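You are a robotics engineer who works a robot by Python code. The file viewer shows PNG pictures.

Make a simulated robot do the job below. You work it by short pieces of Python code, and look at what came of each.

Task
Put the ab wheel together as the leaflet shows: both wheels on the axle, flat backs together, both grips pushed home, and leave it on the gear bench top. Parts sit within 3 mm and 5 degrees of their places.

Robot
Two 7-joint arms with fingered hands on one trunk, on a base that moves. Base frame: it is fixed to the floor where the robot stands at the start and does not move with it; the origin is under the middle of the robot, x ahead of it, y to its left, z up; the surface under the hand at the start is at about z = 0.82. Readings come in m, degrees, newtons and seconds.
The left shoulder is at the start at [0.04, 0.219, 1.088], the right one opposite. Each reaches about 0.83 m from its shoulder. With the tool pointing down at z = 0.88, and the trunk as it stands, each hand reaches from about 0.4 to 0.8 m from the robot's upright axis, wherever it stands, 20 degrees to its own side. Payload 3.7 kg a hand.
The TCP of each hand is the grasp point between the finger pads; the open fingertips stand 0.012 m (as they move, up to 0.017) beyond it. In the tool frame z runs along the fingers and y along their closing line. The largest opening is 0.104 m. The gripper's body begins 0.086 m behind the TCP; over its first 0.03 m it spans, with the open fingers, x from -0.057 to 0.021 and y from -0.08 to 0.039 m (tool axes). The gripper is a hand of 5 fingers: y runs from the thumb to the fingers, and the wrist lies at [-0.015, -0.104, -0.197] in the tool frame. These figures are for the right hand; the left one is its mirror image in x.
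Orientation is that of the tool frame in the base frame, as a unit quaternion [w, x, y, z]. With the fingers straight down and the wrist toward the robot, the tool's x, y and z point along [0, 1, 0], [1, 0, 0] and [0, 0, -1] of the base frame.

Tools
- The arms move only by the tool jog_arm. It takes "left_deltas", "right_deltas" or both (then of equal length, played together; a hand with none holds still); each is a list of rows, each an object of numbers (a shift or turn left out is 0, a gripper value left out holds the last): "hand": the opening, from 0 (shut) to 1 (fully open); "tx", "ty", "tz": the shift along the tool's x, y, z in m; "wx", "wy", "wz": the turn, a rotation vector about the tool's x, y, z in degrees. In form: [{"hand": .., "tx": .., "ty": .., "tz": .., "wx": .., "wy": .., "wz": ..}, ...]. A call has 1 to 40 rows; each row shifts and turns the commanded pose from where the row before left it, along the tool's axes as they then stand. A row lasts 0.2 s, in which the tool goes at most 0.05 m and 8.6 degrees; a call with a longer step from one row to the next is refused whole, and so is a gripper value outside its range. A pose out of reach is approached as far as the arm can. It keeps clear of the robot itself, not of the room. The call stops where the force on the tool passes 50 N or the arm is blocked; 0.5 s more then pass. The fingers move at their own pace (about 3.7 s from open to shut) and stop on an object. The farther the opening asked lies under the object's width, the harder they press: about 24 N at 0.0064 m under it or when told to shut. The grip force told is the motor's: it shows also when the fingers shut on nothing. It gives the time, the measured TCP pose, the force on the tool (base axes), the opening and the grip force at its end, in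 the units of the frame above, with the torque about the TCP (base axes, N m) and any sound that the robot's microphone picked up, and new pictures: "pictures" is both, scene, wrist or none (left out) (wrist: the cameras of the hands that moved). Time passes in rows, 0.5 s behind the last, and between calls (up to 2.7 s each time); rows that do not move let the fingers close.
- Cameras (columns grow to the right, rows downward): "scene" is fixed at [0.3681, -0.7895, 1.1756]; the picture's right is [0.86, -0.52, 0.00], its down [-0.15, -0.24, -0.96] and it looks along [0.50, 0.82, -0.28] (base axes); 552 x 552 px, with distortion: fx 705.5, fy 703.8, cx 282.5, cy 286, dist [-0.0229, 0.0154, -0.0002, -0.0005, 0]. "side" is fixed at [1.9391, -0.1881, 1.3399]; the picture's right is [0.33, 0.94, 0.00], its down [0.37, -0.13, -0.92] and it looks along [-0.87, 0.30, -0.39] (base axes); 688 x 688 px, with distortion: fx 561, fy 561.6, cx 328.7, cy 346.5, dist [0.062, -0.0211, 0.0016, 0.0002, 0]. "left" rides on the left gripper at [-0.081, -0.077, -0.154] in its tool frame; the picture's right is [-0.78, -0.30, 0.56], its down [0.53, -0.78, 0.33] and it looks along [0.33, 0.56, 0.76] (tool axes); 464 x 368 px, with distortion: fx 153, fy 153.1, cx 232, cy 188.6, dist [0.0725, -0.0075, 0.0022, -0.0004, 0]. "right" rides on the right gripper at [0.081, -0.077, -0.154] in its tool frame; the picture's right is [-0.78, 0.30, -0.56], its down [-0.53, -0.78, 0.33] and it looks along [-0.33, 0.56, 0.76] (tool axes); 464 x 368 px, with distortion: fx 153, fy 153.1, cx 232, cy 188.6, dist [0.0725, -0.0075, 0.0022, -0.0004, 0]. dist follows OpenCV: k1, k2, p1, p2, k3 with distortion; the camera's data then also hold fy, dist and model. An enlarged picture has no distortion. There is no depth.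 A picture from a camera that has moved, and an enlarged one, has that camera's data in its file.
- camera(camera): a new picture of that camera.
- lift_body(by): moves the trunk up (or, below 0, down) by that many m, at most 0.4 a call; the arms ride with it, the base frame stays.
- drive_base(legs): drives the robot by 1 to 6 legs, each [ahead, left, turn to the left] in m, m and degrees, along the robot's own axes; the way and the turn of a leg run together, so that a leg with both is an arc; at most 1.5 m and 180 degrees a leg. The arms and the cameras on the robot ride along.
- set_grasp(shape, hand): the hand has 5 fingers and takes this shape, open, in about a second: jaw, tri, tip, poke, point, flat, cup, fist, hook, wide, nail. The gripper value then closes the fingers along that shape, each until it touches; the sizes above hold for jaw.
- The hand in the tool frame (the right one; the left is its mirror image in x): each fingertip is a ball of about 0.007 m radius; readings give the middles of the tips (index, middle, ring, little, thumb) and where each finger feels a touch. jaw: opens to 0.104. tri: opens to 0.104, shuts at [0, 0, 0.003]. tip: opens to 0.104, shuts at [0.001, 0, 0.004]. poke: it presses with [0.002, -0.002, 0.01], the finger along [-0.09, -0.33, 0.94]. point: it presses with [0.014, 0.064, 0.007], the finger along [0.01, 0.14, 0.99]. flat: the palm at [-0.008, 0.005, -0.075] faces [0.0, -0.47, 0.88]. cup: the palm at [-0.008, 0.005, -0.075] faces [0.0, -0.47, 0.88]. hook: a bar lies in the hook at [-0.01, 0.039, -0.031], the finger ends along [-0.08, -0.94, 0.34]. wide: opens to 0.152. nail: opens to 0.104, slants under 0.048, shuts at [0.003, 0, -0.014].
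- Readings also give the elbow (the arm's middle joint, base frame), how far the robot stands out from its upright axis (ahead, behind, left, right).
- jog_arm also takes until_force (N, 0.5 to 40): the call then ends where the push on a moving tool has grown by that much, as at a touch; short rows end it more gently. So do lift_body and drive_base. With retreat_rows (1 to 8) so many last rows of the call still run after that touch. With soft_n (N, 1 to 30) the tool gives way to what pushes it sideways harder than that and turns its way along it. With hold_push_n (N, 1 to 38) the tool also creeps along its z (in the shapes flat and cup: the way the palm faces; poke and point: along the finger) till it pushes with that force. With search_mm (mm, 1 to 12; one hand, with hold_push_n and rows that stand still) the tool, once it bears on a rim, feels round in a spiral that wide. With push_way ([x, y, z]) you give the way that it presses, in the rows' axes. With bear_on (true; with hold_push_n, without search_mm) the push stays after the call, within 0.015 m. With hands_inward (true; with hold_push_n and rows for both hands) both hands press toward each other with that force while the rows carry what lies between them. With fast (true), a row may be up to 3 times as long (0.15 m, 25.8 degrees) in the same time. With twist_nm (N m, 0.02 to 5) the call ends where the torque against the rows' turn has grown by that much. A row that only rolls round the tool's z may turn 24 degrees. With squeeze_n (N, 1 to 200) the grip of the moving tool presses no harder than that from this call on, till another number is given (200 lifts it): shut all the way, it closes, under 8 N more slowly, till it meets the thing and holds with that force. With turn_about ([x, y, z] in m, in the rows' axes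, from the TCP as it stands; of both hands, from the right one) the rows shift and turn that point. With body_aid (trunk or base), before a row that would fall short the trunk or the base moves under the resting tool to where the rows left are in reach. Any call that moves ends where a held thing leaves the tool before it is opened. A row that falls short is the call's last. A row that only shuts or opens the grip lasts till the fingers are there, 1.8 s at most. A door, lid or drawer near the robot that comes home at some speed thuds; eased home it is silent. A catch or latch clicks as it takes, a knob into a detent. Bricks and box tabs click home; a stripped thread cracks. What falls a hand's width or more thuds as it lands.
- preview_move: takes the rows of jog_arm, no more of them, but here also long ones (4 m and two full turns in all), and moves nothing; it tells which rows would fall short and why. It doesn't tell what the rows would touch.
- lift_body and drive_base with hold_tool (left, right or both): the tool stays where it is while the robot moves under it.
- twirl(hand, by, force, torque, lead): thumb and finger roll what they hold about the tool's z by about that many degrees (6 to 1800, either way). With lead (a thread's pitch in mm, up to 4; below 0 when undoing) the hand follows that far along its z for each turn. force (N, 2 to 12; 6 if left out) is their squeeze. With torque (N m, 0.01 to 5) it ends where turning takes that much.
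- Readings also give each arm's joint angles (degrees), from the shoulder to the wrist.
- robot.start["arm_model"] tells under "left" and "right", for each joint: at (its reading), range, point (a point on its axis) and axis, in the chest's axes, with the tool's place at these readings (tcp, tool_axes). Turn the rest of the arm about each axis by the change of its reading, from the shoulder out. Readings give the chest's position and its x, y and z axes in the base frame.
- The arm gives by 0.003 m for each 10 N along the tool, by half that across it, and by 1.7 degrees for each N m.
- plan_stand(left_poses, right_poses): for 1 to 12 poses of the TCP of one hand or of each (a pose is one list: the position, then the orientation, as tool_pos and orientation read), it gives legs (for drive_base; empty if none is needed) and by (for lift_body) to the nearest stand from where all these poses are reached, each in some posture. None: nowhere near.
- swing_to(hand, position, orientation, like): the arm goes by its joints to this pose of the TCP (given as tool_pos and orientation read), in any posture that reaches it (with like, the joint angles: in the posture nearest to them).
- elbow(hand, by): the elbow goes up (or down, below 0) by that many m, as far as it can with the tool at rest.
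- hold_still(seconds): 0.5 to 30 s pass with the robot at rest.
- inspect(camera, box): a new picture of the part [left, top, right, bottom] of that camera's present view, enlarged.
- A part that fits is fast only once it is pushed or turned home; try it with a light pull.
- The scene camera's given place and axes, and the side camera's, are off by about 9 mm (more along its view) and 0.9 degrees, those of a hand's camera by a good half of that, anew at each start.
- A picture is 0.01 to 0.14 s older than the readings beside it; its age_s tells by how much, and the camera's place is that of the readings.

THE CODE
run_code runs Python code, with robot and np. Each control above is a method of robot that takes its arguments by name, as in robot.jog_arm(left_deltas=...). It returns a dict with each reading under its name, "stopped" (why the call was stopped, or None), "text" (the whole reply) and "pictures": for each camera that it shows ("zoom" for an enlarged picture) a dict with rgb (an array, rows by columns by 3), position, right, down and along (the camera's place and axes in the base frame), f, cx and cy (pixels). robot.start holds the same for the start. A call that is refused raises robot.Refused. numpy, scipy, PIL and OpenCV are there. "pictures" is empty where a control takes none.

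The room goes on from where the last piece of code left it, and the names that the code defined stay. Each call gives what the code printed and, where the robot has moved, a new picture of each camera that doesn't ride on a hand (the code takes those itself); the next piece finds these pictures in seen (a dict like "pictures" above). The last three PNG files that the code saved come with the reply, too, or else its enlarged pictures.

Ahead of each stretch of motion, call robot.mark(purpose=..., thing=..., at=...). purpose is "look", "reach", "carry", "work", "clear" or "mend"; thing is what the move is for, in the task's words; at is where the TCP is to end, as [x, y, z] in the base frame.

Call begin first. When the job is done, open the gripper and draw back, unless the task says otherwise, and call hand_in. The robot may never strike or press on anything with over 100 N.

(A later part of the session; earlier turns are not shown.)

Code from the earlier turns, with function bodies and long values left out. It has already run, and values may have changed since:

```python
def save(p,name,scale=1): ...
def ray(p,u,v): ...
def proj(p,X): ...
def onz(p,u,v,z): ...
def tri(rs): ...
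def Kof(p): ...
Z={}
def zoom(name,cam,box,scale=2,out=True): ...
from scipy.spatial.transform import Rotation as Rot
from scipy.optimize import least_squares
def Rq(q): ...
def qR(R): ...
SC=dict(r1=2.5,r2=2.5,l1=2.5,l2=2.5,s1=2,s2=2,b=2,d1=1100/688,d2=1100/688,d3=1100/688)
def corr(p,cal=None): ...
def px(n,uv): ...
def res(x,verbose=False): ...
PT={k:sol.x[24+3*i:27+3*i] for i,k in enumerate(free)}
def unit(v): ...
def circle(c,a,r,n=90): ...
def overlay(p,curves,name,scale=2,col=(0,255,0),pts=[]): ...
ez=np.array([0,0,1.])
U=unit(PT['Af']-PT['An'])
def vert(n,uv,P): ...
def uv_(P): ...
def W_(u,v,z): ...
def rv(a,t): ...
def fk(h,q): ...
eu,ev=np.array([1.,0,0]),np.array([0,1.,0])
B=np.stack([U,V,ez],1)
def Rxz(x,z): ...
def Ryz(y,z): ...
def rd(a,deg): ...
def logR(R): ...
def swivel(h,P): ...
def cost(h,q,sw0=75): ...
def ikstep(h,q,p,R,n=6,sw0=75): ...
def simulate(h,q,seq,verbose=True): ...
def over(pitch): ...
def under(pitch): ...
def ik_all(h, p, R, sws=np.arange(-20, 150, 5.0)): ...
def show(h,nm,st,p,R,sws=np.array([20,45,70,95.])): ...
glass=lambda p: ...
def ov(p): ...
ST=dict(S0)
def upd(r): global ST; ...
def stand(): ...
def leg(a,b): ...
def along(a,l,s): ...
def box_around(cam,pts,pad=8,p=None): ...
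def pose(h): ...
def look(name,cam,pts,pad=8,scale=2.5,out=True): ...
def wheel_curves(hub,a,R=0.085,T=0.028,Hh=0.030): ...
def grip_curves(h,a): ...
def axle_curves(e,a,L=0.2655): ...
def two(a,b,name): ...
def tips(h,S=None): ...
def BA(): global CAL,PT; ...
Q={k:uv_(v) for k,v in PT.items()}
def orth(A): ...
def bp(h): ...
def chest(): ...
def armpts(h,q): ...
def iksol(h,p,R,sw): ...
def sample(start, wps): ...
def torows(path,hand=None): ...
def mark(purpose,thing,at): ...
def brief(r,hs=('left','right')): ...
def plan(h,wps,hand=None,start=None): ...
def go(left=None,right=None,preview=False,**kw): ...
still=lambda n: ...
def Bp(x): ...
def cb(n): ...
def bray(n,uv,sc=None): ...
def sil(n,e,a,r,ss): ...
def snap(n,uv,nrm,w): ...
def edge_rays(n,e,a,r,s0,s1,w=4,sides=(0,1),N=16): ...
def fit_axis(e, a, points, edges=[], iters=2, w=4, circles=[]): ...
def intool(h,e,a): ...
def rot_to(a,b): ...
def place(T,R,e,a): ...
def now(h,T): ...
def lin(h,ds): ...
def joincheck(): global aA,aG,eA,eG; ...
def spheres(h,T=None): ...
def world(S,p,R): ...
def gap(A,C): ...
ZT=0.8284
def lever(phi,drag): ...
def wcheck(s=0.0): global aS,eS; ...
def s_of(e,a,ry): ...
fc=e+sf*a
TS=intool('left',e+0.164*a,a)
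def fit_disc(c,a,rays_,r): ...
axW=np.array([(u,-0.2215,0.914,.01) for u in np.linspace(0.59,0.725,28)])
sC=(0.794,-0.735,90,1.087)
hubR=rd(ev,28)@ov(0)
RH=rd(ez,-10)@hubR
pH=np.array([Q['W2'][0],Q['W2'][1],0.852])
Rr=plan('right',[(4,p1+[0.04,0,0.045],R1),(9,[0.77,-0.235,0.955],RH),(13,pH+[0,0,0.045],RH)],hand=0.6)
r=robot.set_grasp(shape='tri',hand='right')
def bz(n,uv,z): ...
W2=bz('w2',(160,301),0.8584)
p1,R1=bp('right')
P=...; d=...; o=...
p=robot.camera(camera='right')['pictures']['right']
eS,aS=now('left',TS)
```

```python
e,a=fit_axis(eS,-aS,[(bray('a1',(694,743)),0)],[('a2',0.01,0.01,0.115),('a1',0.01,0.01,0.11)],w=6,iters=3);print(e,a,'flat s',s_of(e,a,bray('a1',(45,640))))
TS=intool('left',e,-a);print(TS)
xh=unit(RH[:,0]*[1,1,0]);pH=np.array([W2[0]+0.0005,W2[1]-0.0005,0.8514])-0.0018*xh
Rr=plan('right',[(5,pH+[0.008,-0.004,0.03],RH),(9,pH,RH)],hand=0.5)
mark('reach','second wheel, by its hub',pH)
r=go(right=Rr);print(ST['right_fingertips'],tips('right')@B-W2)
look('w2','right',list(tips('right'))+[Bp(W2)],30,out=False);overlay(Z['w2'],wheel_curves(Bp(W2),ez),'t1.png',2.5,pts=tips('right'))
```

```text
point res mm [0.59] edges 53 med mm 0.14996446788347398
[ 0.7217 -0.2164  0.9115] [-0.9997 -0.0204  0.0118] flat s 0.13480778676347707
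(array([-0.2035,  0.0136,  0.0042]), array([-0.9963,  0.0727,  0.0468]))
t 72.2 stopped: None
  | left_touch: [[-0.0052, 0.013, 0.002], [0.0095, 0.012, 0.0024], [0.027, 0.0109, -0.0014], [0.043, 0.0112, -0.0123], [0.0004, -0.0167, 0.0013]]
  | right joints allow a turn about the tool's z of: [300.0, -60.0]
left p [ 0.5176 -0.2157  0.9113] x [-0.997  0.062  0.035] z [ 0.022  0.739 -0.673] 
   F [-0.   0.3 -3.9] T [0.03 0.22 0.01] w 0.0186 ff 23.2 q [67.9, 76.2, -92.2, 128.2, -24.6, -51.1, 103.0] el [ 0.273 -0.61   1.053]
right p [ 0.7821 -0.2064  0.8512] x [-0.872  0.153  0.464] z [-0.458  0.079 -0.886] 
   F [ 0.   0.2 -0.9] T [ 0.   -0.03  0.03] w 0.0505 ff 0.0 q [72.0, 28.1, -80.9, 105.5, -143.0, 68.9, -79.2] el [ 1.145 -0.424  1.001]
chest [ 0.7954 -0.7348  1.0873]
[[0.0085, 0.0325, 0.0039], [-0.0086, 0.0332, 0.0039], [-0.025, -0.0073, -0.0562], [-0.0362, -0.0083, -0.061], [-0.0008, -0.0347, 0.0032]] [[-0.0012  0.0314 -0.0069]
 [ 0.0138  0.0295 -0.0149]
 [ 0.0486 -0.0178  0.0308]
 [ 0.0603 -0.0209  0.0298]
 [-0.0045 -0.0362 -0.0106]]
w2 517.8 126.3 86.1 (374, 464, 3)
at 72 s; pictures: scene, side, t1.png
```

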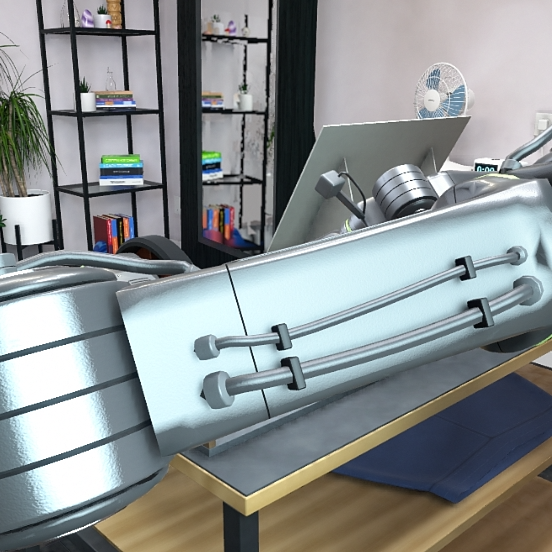

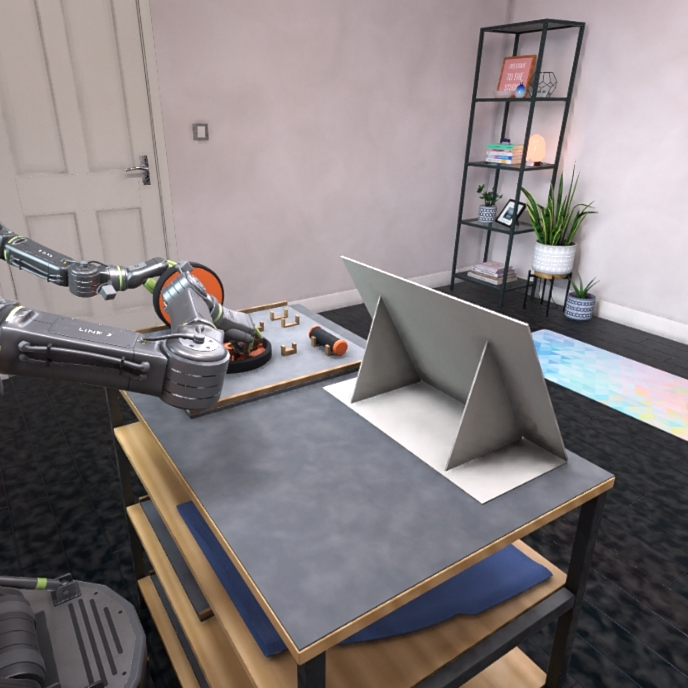

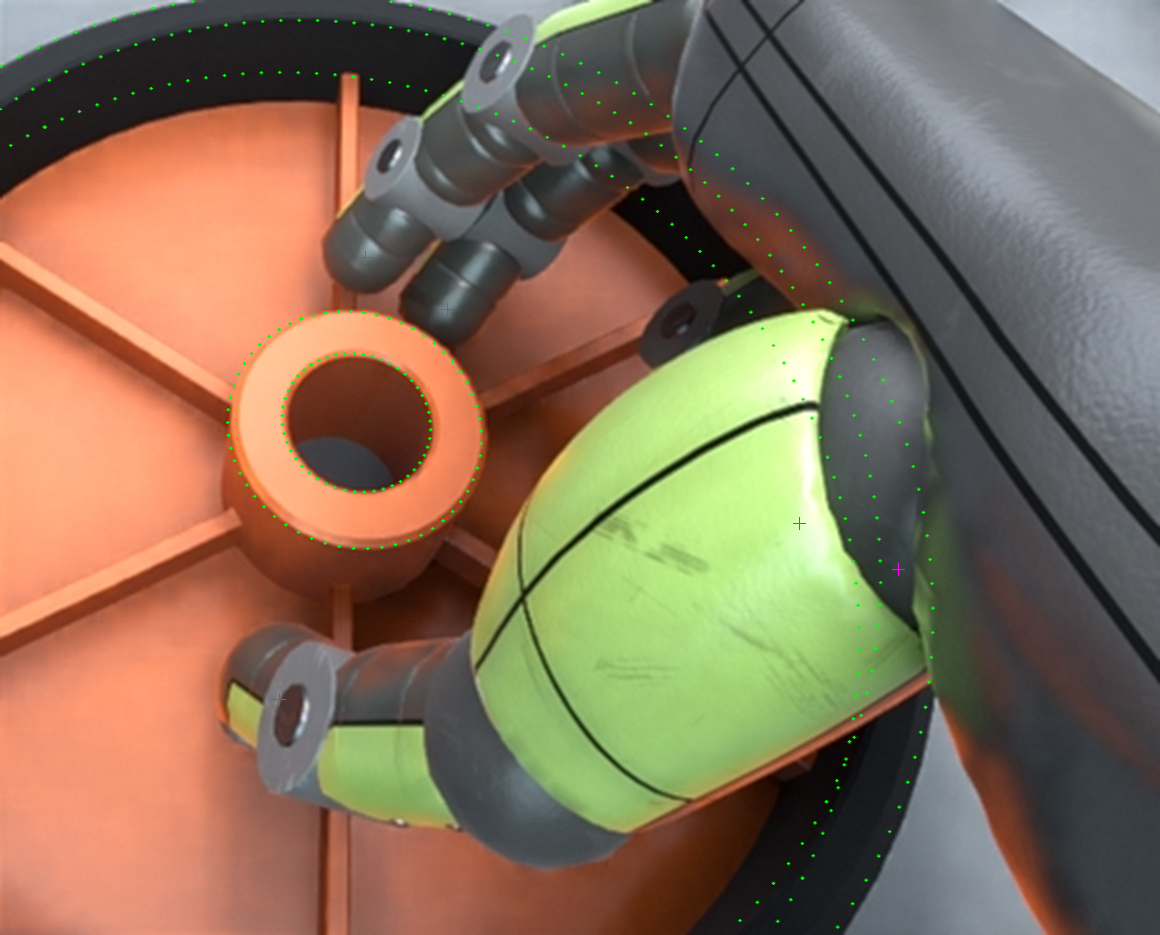

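```python
r=go(right=[{'hand':0.0},{'tx':0.}]);print(ST['right_fingertips'])
look('w2','right',list(tips('right'))+[Bp(W2)],30,out=False);overlay(Z['w2'],wheel_curves(Bp(W2),ez),'t1.png',2.5,pts=tips('right'))
TW=intool('right',W2-0.03*ez,-ez);print(TW)
p1,R1=bp('right')
pW,RW=place(TW,rd(eu,-76)@rd(ev,90)@hubR,[0.742,-0.217,0.9175],-eu);w=logR(R1.T@RW);print(pW,np.degrees(np.linalg.norm(w)))
Rs=lambda s:R1@Rot.from_rotvec(w*s).as_matrix()
PW=sample((p1,R1),[(2,p1+[0.008,0,0.014],Rs(0.01)),(5,p1+[0.045,-0.004,0.042],Rs(0.16)),(9,p1+[0.06,-0.008,0.068],Rs(0.42)),(14,p1+[0.025,-0.01,0.078],Rs(0.76)),(18,pW,RW)])
for p,R in PW[::2]:
    c=p+R@TW[0];a=R@TW[1];C=np.vstack([circle(c,a,rr) for rr in(.085,.06,.03)]+[circle(c-0.028*a,a,.085)])
    print(c.round(3),'low %.3f'%(C[:,2].min()-ZT),'axle %.3f'%gap(np.c_[C,np.zeros(len(C))],axW),'post %.3f'%np.linalg.norm(C-Q['AfR'],axis=1).min(),'hand low %.3f'%(min(world(spheres('right'),p,R)@[0,0,1,-1])-ZT))
Rr=torows(PW);pv=go(right=Rr,preview=True)
```

```text
t 74.3 stopped: None
  | left_mean force: [-0.18, -0.01, -3.74]
  | left_touch: [[-0.0051, 0.0127, 0.0021], [0.0105, 0.0112, 0.0012], [0.0269, 0.0116, -0.0011], [0.0429, 0.0113, -0.012], [-0.0003, -0.0164, 0.0013]]
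  | right_mean force: [0.14, 0.34, 0.4]
  | right_touch: [[0.0072, 0.0168, 0.0035], [-0.0069, 0.0164, 0.0039], -, -, [0.0, -0.0176, 0.0028]]
  | right joints allow a turn about the tool's z of: [300.0, -60.0]
left p [ 0.5175 -0.2157  0.9113] x [-0.997  0.062  0.035] z [ 0.022  0.739 -0.673] 
   F [-0.4 -0.6 -3.3] T [0.03 0.23 0.  ] w 0.0186 ff 24.4 q [67.9, 76.2, -92.2, 128.2, -24.6, -51.1, 103.0] el [ 0.273 -0.61   1.053]
right p [ 0.782  -0.2064  0.8515] x [-0.873  0.152  0.463] z [-0.456  0.08  -0.886] 
   F [ 0.2 -0.1  0.5] T [-0.   -0.01 -0.01] w 0.0284 ff 17.4 q [72.0, 28.1, -80.9, 105.5, -143.1, 68.9, -79.3] el [ 1.145 -0.424  1.001]
chest [ 0.7953 -0.7349  1.0874]
[[0.0092, 0.0212, 0.0038], [-0.0091, 0.0211, 0.004], [-0.0253, -0.0077, -0.0628], [-0.0361, -0.0076, -0.0686], [-0.0003, -0.0212, 0.003]]
w2 527.4 106.2 91.8 (374, 464, 3)
(array([-0.0089,  0.0012,  0.0214]), array([-0.4634, -0.0005,  0.8862]))
[ 0.7651 -0.2193  0.9182] 107.31593433846118
[ 0.78  -0.205  0.828] low 0.000 axle 0.048 post 0.027 hand low 0.008
[ 0.784 -0.205  0.837] low 0.008 axle 0.038 post 0.027 hand low 0.016
[ 0.805 -0.208  0.857] low 0.019 axle 0.011 post 0.021 hand low 0.034
[ 0.823 -0.213  0.877] low 0.021 axle 0.010 post 0.027 hand low 0.049
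[ 0.828 -0.217  0.895] low 0.021 axle 0.028 post 0.036 hand low 0.060
[ 0.823 -0.218  0.907] low 0.017 axle 0.053 post 0.041 hand low 0.058
[ 0.803 -0.218  0.916] low 0.014 axle 0.058 post 0.049 hand low 0.051
[ 0.781 -0.218  0.922] low 0.013 axle 0.049 post 0.052 hand low 0.046
[ 0.757 -0.217  0.921] low 0.008 axle 0.032 post 0.063 hand low 0.038
[ 0.742 -0.217  0.918] low 0.004 axle 0.020 post 0.074 hand low 0.032
every row is in reach
right fingertips at the last pose, as now bent (base frame): [[0.793, -0.018, 0.899], [0.789, -0.035, 0.896], [0.851, -0.072, 0.912], [0.853, -0.083, 0.91], [0.795, -0.037, 0.939]]
at 74 s; pictures: scene, side, t1.png
```

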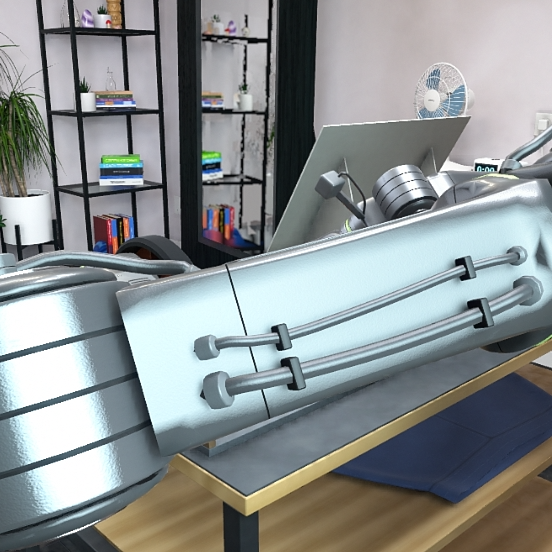

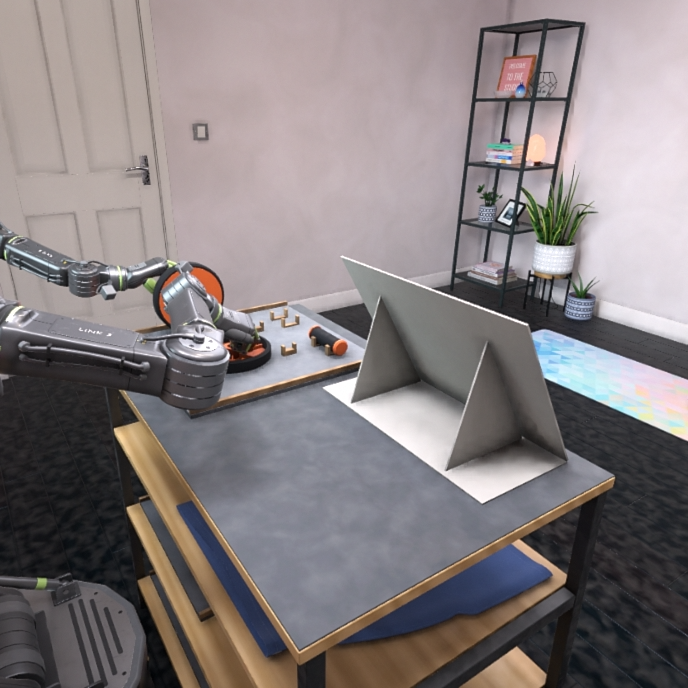

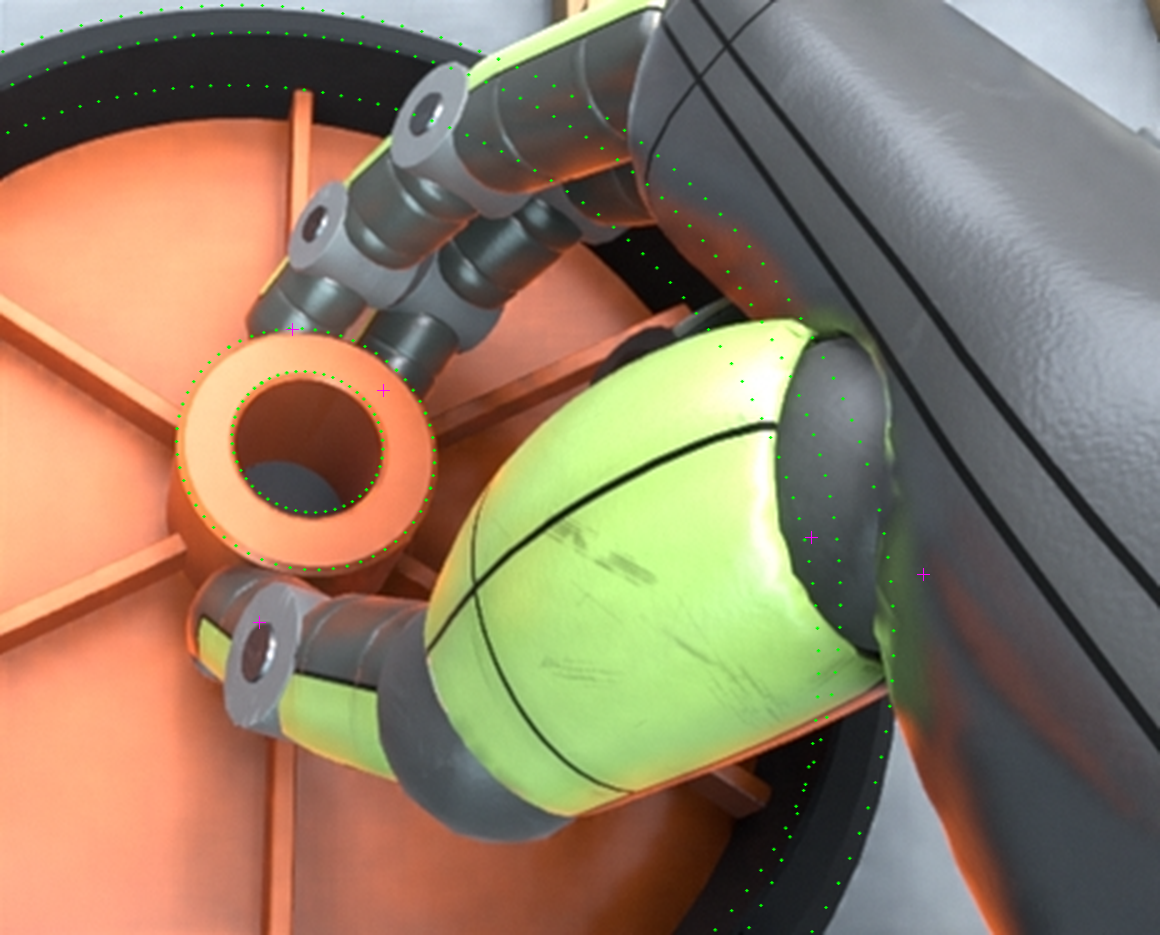

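```python
pW,RW=place(TW,RW,[0.738,-0.217,0.9185],-eu)
PW=sample((p1,R1),[(2,p1+[0.010,-0.001,0.012],Rs(0.005)),(6,p1+[0.062,-0.006,0.040],Rs(0.15)),(10,p1+[0.065,-0.009,0.068],Rs(0.42)),(15,p1+[0.025,-0.011,0.078],Rs(0.76)),(19,pW,RW)])
gm=1
for p,R in PW:
    c=p+R@TW[0];a=R@TW[1];C=np.vstack([circle(c,a,rr) for rr in(.085,.06,.03)]+[circle(c-0.028*a,a,.085)]);gm=min(gm,gap(np.c_[C,np.zeros(len(C))],axW))
print(gm)
pl,Rl=place(TS,bp('left')[1],[0.724,-0.217,0.920],[1,0,0.01])
Lr=plan('left',[(8,pl,Rl)]);Rr=torows(PW)+still(2)
assert gm>0.012
mark('carry','second wheel',pW)
r=go(Lr,Rr)
def w2check():
    global eS,aS,cW,aW
    eS,aS=now('left',TS);cW,aW=now('right',TW);print(eS,aS,cW,aW)
    cv_=axle_curves(Bp(eS),-Bp(aS))+wheel_curves(Bp(cW-0.03*aW),-Bp(aW))+[circle(Bp(cW),Bp(aW),0.0105,40)];pts=np.vstack(cv_)
    look('a1','right',pts,10,out=False);overlay(Z['a1'],cv_,'t1.png',2.5)
    look('a2','left',pts,10,3,out=False);overlay(Z['a2'],cv_,'t2.png',3)
    look('a3','side',pts,10,1.6,out=False);overlay(Z['a3'],cv_+wheel_curves(Bp(eS-0.164*aS),-Bp(aS))[2:3],'t3.png',1.6)
w2check()
```

```text
0.01697892549760386
Traceback (most recent call last):
  File "code53", line 9, in <module>
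    Lr=plan('left',[(8,pl,Rl)]);Rr=torows(PW)+still(2)
                                   ~~~~~~^^^^
  File "code22", line 33, in torows
    assert np.linalg.norm(t)<0.05 and np.linalg.norm(w)<8.6,(len(rows),t,w)
           ^^^^^^^^^^^^^^^^^^^^^^^^^^^^^^^^^^^^^^^^^^^^^^^^
AssertionError: (9, array([ 0.0046, -0.003 , -0.006 ]), array([2.6556, 5.5423, 6.0545]))
at 74 s; pictures: none, as the robot has not moved
```

```python
PW=sample((p1,R1),[(2,p1+[0.010,-0.001,0.012],Rs(0.005)),(6,p1+[0.062,-0.006,0.040],Rs(0.15)),(11,p1+[0.065,-0.009,0.068],Rs(0.44)),(16,p1+[0.026,-0.011,0.078],Rs(0.75)),(21,pW,RW)])
Lr=plan('left',[(8,pl,Rl)]);Rr=torows(PW)+still(2)
mark('carry','second wheel',pW)
r=go(Lr,Rr)
def w2check():
    global eS,aS,cW,aW
    eS,aS=now('left',TS);cW,aW=now('right',TW);print(eS,aS,cW,aW)
    cv_=axle_curves(Bp(eS),-Bp(aS))+wheel_curves(Bp(cW-0.03*aW),-Bp(aW))+[circle(Bp(cW),Bp(aW),0.0105,40)];pts=np.vstack(cv_)
    look('a1','right',pts,10,out=False);overlay(Z['a1'],cv_,'t1.png',2.5)
    look('a2','left',pts,10,3,out=False);overlay(Z['a2'],cv_,'t2.png',3)
    look('a3','side',pts,10,1.6,out=False);overlay(Z['a3'],cv_+wheel_curves(Bp(eS-0.164*aS),-Bp(aS))[2:3],'t3.png',1.6)
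w2check()
```

```text
t 79.0 stopped: None
  | left_mean force: [0.18, 0.04, -4.17]
  | left_touch: [[-0.0072, 0.0137, 0.0015], [0.0128, 0.0119, 0.0009], [0.0266, 0.012, -0.0011], [0.0432, 0.0102, -0.0107], [0.0004, -0.0183, 0.0011]]
  | right_mean force: [0.62, 0.16, -2.28]
  | right_touch: [[0.0075, 0.0169, 0.0033], [-0.0064, 0.0174, 0.0046], -, -, [0.0007, -0.0172, 0.0031]]
  | left joints allow a turn about the tool's z of: [300.0, -110.0]
  | right joints allow a turn about the tool's z of: [290.0, -30.0]
left p [ 0.5204 -0.2107  0.9157] x [-0.996  0.09   0.016] z [ 0.056  0.74  -0.67 ] 
   F [ 0.1  0.6 -3.9] T [0.03 0.23 0.02] w 0.0198 ff 23.8 q [68.1, 76.4, -91.4, 127.2, -24.8, -48.3, 104.4] el [ 0.273 -0.611  1.053]
right p [ 0.7598 -0.2185  0.9191] x [0.461 0.862 0.212] z [-0.888  0.447  0.112] 
   F [ 0.2 -0.1 -2.4] T [ 0.01 -0.03  0.  ] w 0.0262 ff 23.6 q [45.9, 32.3, -53.5, 112.9, -130.7, 50.3, -4.3] el [ 1.174 -0.49   0.906]
chest [ 0.7955 -0.7348  1.0873]
[ 0.7243 -0.2169  0.9197] [ 1.     -0.0068  0.0065] [ 0.7367 -0.2163  0.9184] [-1.     -0.0036  0.0019]
a1 364.0 230.6 86.7 (374, 464, 3)
a2 167.7 231.6 192.1 (374, 464, 3)
a3 3666.9 1090.7 546.1 (688, 688, 3)
at 79 s; pictures: scene, side, t1.png, t2.png, t3.png
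```

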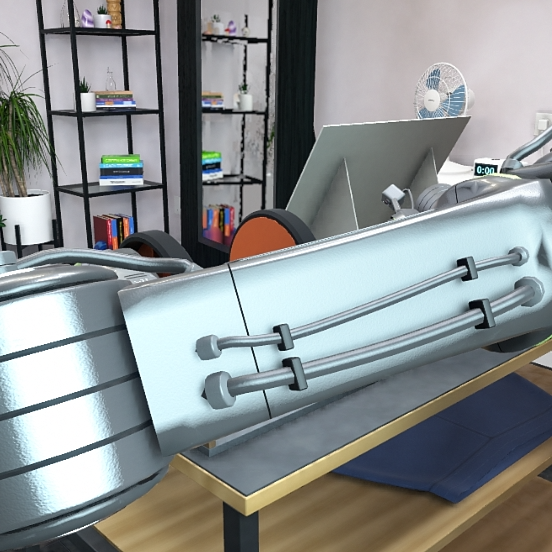

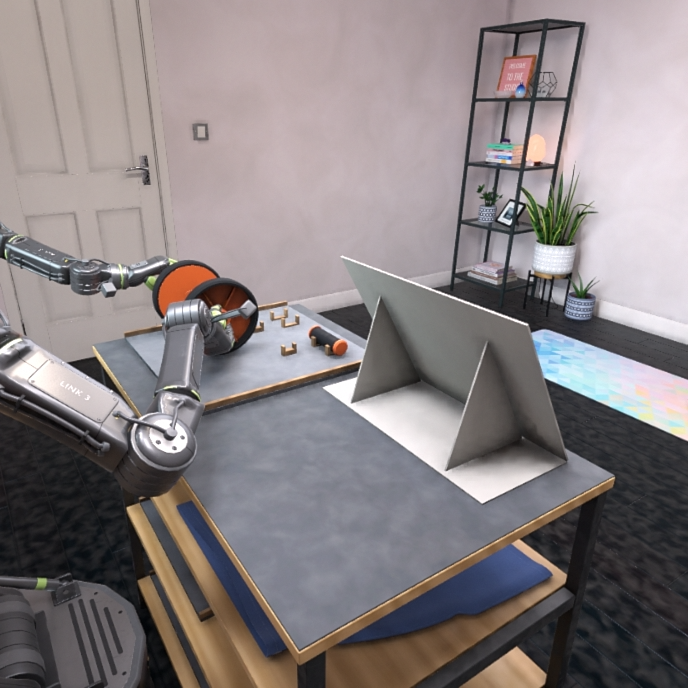

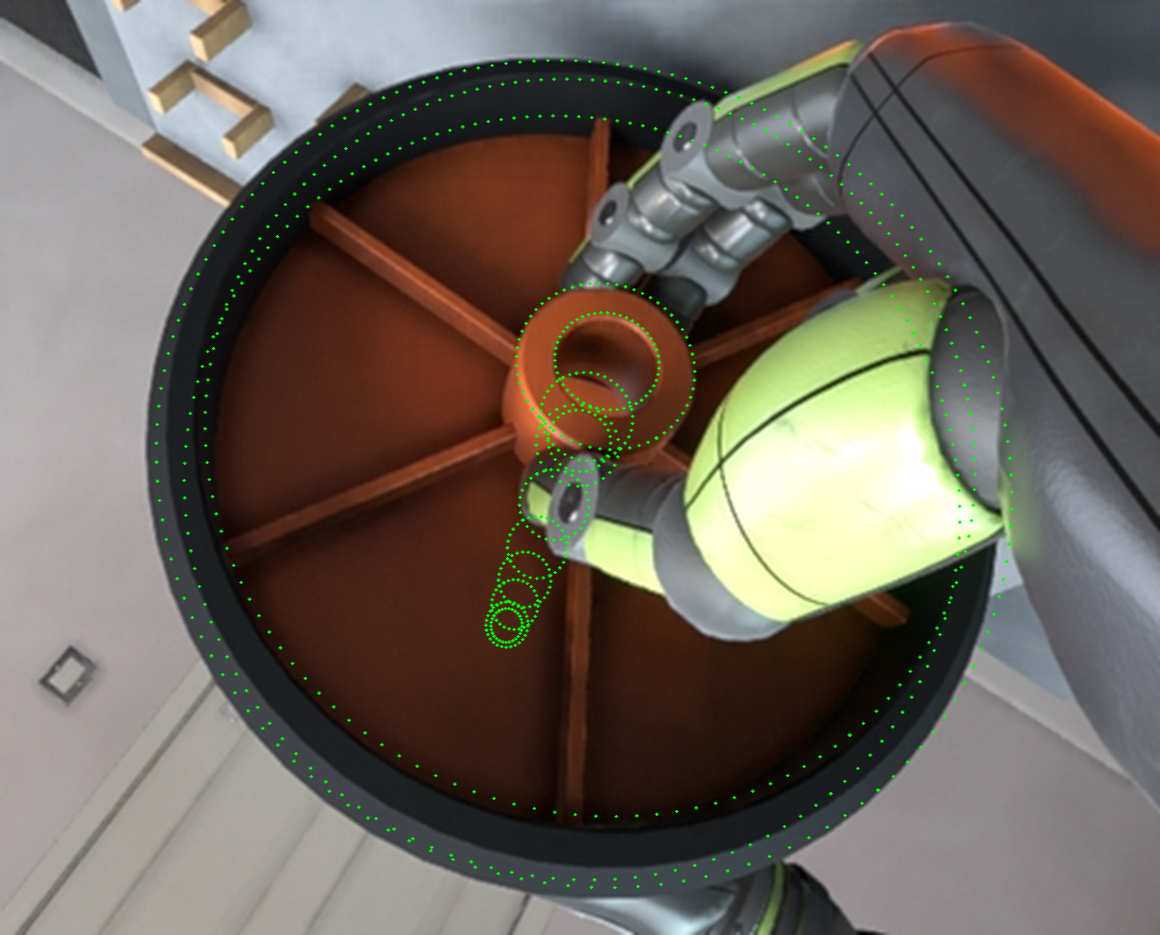

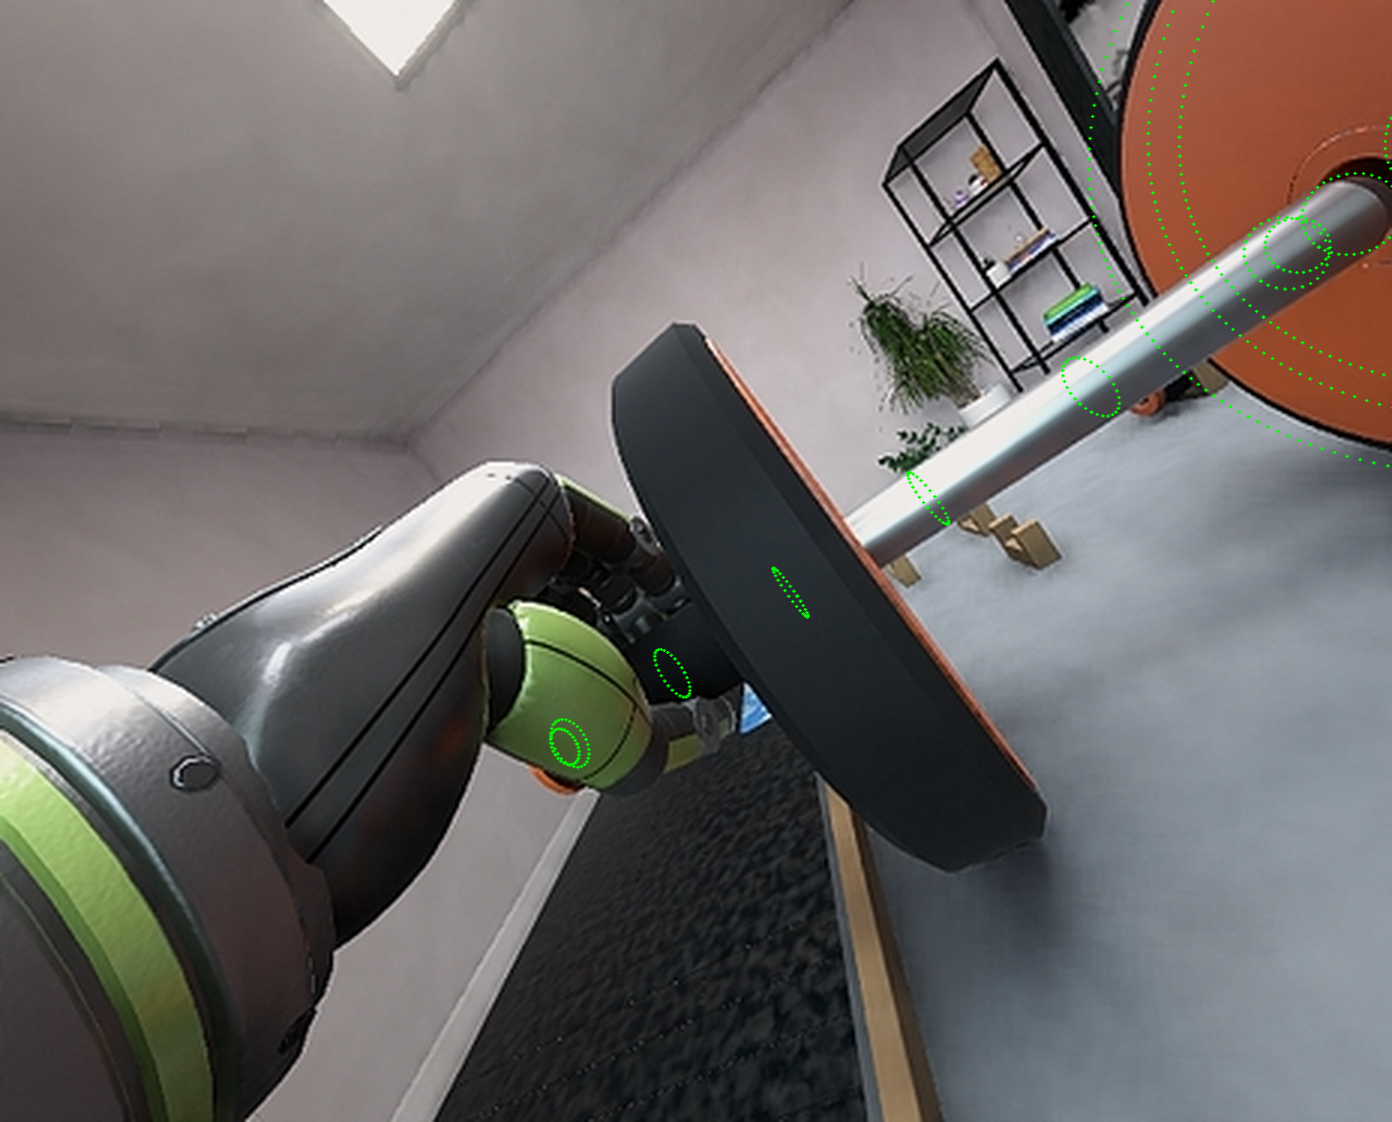

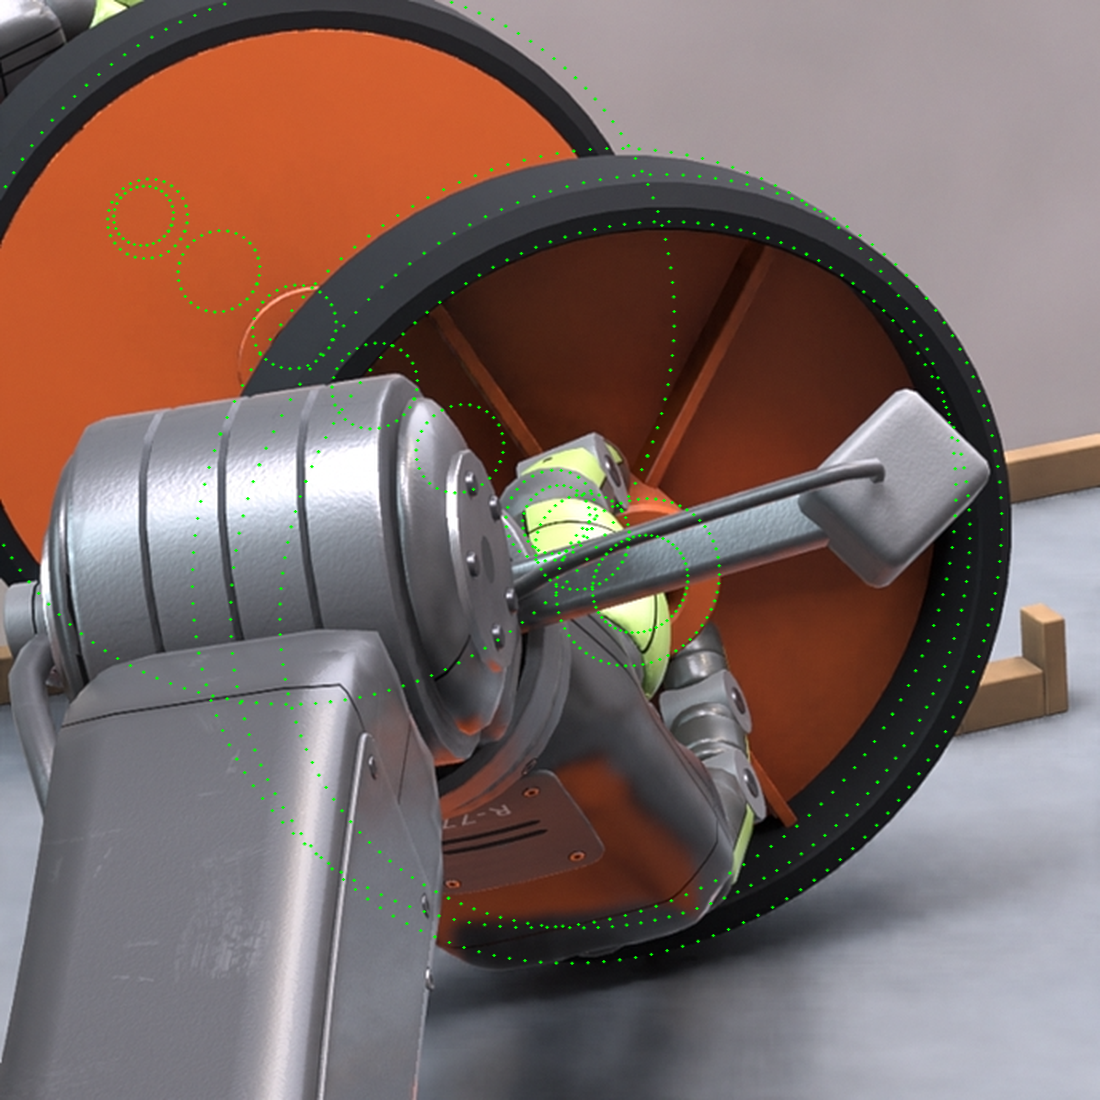

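```python
look('a2','left',Bp([eS+0.02*eu,eS-0.17*eu+0.085*ez,eS-0.15*eu-0.085*ez]),5,3)
look('a3','side',np.vstack(wheel_curves(Bp(eS-0.164*aS),-Bp(aS))),8,1.6)
look('a1','right',Bp([cW,cW-0.03*aW]),22,2)
```

```text
a2 292.5 63.2 252.9 (374, 464, 3)
a3 4377.8 1424.6 748.2 (688, 688, 3)
a1 1092.0 214.3 -9.8 (374, 464, 3)
at 79 s; pictures: a2.png, a3.png, a1.png
```

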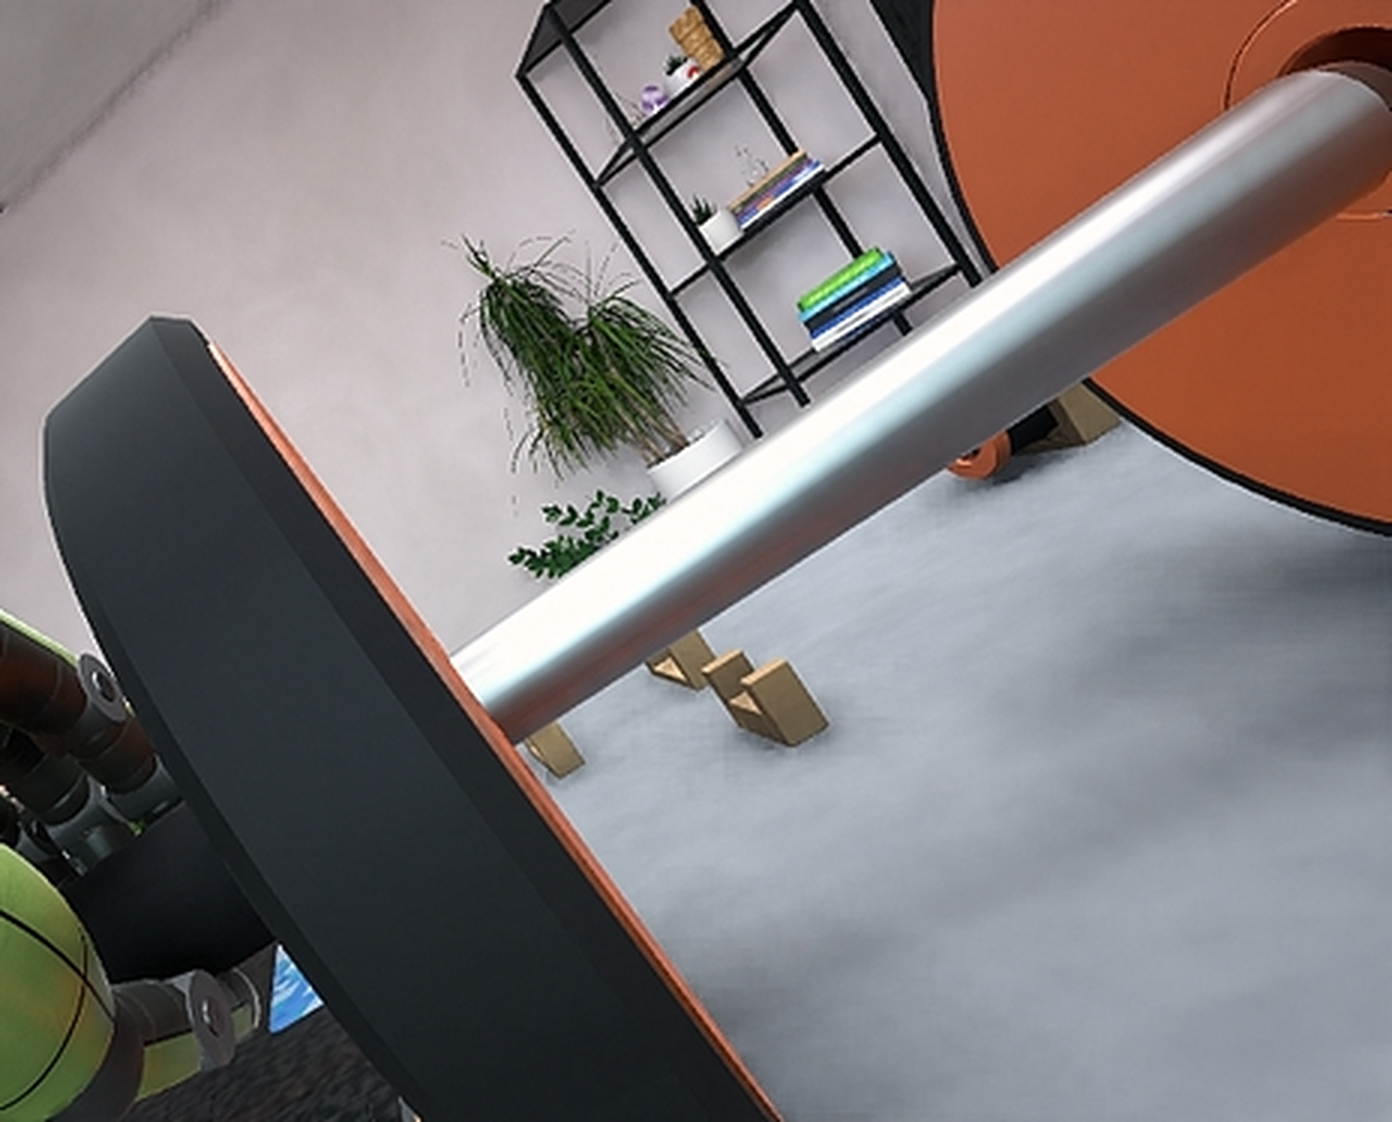

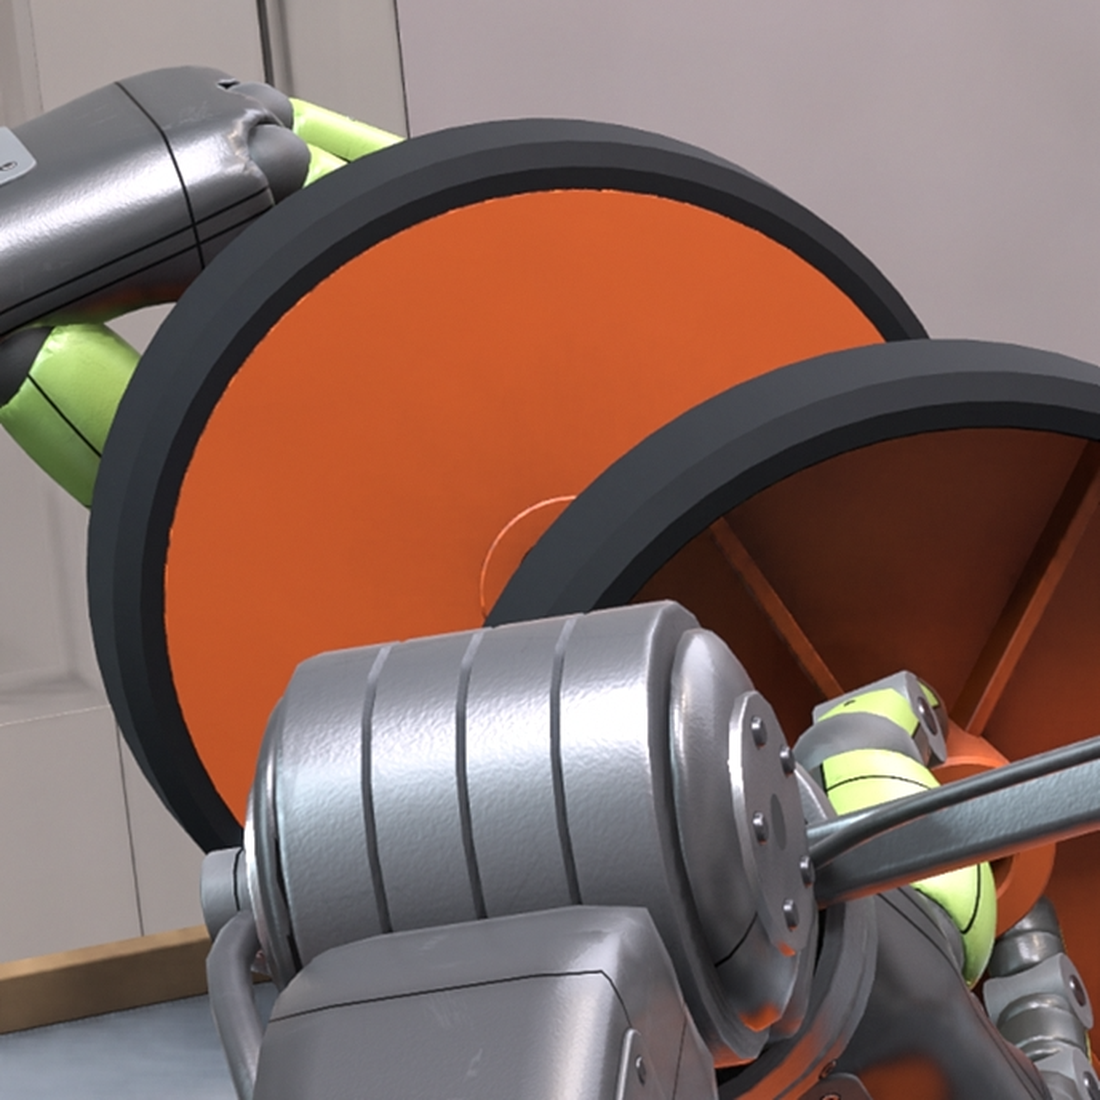

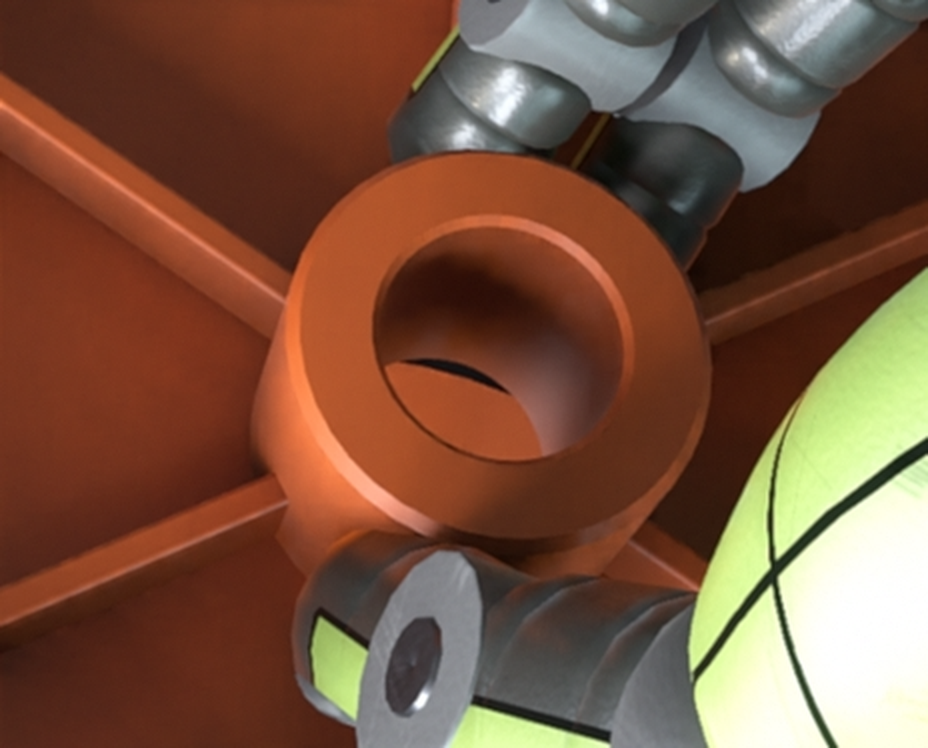

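```python
def fit2(e,a,points=[],tang=[],circ=[],near=[]):
    e=np.array(e,float);a=unit(a);b1=unit(np.cross(a,[.3,.5,.8]));b2=np.cross(a,b1)
    def res(x):
        E=e+x[:3];A=unit(a+x[3]*b1+x[4]*b2);r=list(x[:3]/0.03)+list(x[3:]/0.3)
        for (o,d),s in points: r+=list(np.cross(E+s*A-o,d)/0.0004)
        for (o,d),rr in tang: r.append((abs((E-o)@unit(np.cross(A,d)))-rr)/0.0004)
        for (o,d),s,rr in circ:
            c=E+s*A;P=o+d*((c-o)@A)/(d@A)-c;t=np.cross(A,unit(P));n=unit(np.cross(t,d))
            r.append((np.linalg.norm(P)-rr)*abs(unit(P)@n)/0.0004)
        for P,sg in near: r+=list(np.cross(P-E,A)/sg)
        return np.array(r)
    so=least_squares(res,np.zeros(5),x_scale=0.001);print('res mm',(so.fun[5:]*0.4).round(1))
    return e+so.x[:3],unit(a+so.x[3]*b1+so.x[4]*b2)
p0,R0=bp('left')
f1,a=fit2(eS-0.134*aS,aS,tang=[(bray('a2',p),0.01) for p in [(452,657),(800,408),(1000,268),(1290,76),(515,744),(947,467),(1083,378),(1350,203)]],
  circ=[(bray('a2',p),0.130,0.01) for p in [(1335,73),(1375,95),(1389,130)]]+[(bray('a3',p),0,0.076) for p in [(165,580),(243,848),(300,303),(585,190),(880,343)]]+[(bray('a3',p),0,0.018) for p in [(482,590),(570,497),(520,515)]],
  near=[(p0+R0@[0,-0.002,-0.006],0.002)],points=[(bray('a2',(482,702)),0)])
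print(f1,a,'tip',f1+0.134*a,'tool',intool('left',f1,a))
c2,a2_=fit2(cW,aW,points=[(bray('a1',(503,338)),-0.03)],circ=[(bray('a3',p),-0.028,0.076) for p in [(622,604),(720,518),(990,428),(1090,440)]]+[(bray('a2',p),0,0.076) for p in [(937,100),(990,272),(1092,378),(1390,525)]]+[(bray('a2',p),0,0.018) for p in [(1228,100),(1275,12),(1370,217)]]+[(bray('a1',p),-0.001,0.0105) for p in [(387,364),(440,360),(508,390),(542,450)]])
print(c2,a2_,cW,aW)
```

```text
res mm [ 0.5  0.1  0.6  0.1  0.6  0.4 -1.1 -1.1 -0.2 -0.1 -0.1  0.2  0.1 -0.4  0.4  2.4  0.2  0.4  0.  -1.4 -0.7 -0.9  0.   0.  -0.6]
[ 0.594  -0.2221  0.9192] [ 0.9992 -0.0384  0.0127] tip [ 0.7279 -0.2273  0.9209] tool (array([-0.0743,  0.0003, -0.0067]), array([-0.9982,  0.0562,  0.0193]))
res mm [ 0.4  1.5 -0.5  0.2 -0.5 -0.5 -0.5  0.2  0.9 -1.  -0.2 -1.3 -1.8  0.2  0.1 -0.6 -0.9 -1.1]
[ 0.7396 -0.2163  0.9207] [-0.9972  0.0553  0.05  ] [ 0.7367 -0.2163  0.9184] [-1.     -0.0036  0.0019]
at 79 s; pictures: none, as the robot has not moved
```

```python
TS=intool('left',np.array([0.7255,-0.2266,0.921]),unit([1,-0.037,0.012]));print(TS)
pl,Rl=place(TS,bp('left')[1],[0.7335,-0.2165,0.9192],[1,0,0.004])
mark('carry','axle tip to the second wheel',pl)
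r=go(left=plan('left',[(4,pl,Rl)]))
eS,aS=now('left',TS);cW,aW=now('right',TW);print(eS,aS,cW,aW)
look('a2','left',Bp([eS+0.02*eu,eS-0.05*eu+0.02*ez,eS-0.03*ez]),5,2.5)
look('a1','right',Bp([cW,cW-0.03*aW]),22,2,out=False);overlay(Z['a1'],axle_curves(Bp(eS),-Bp(aS))[:3],'t1.png',2)
```

```text
(array([-0.2056,  0.0082, -0.0038]), array([-0.9982,  0.0566,  0.0207]))
t 80.3 stopped: None
  | left_touch: [[-0.007, 0.0128, 0.001], [0.0117, 0.0119, 0.0007], [0.0272, 0.0121, -0.0008], [0.0428, 0.0111, -0.0104], [0.0005, -0.0166, 0.0009]]
  | right_touch: [[0.007, 0.0163, 0.0031], [-0.0071, 0.0171, 0.0056], -, -, [0.0015, -0.0174, 0.0037]]
  | left joints allow a turn about the tool's z of: [50.0, -100.0]
left p [ 0.5261 -0.2078  0.9158] x [-0.999  0.051  0.02 ] z [ 0.024  0.74  -0.672] 
   F [-0.2  0.9 -4. ] T [-0.    0.24 -0.02] w 0.0198 ff 23.9 q [68.1, 73.8, -91.3, 128.0, -22.6, -53.4, 101.9] el [ 0.279 -0.595  1.05 ]
right p [ 0.7599 -0.2185  0.9192] x [0.46  0.862 0.213] z [-0.888  0.446  0.112] 
   F [-0.3 -0.7 -3. ] T [-0.01  0.   -0.01] w 0.0262 ff 24.2 q [45.9, 32.4, -53.5, 112.9, -130.7, 50.3, -4.4] el [ 1.174 -0.49   0.906]
chest [ 0.7956 -0.7348  1.0873]
[ 0.7317 -0.2156  0.9203] [1.     0.0024 0.008 ] [ 0.7368 -0.2163  0.9185] [-1.    -0.004  0.001]
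a2 738.4 -540.4 706.0 (374, 464, 3)
a1 1092.0 214.3 -9.8 (374, 464, 3)
at 80 s; pictures: scene, side, a2.png, t1.png
```

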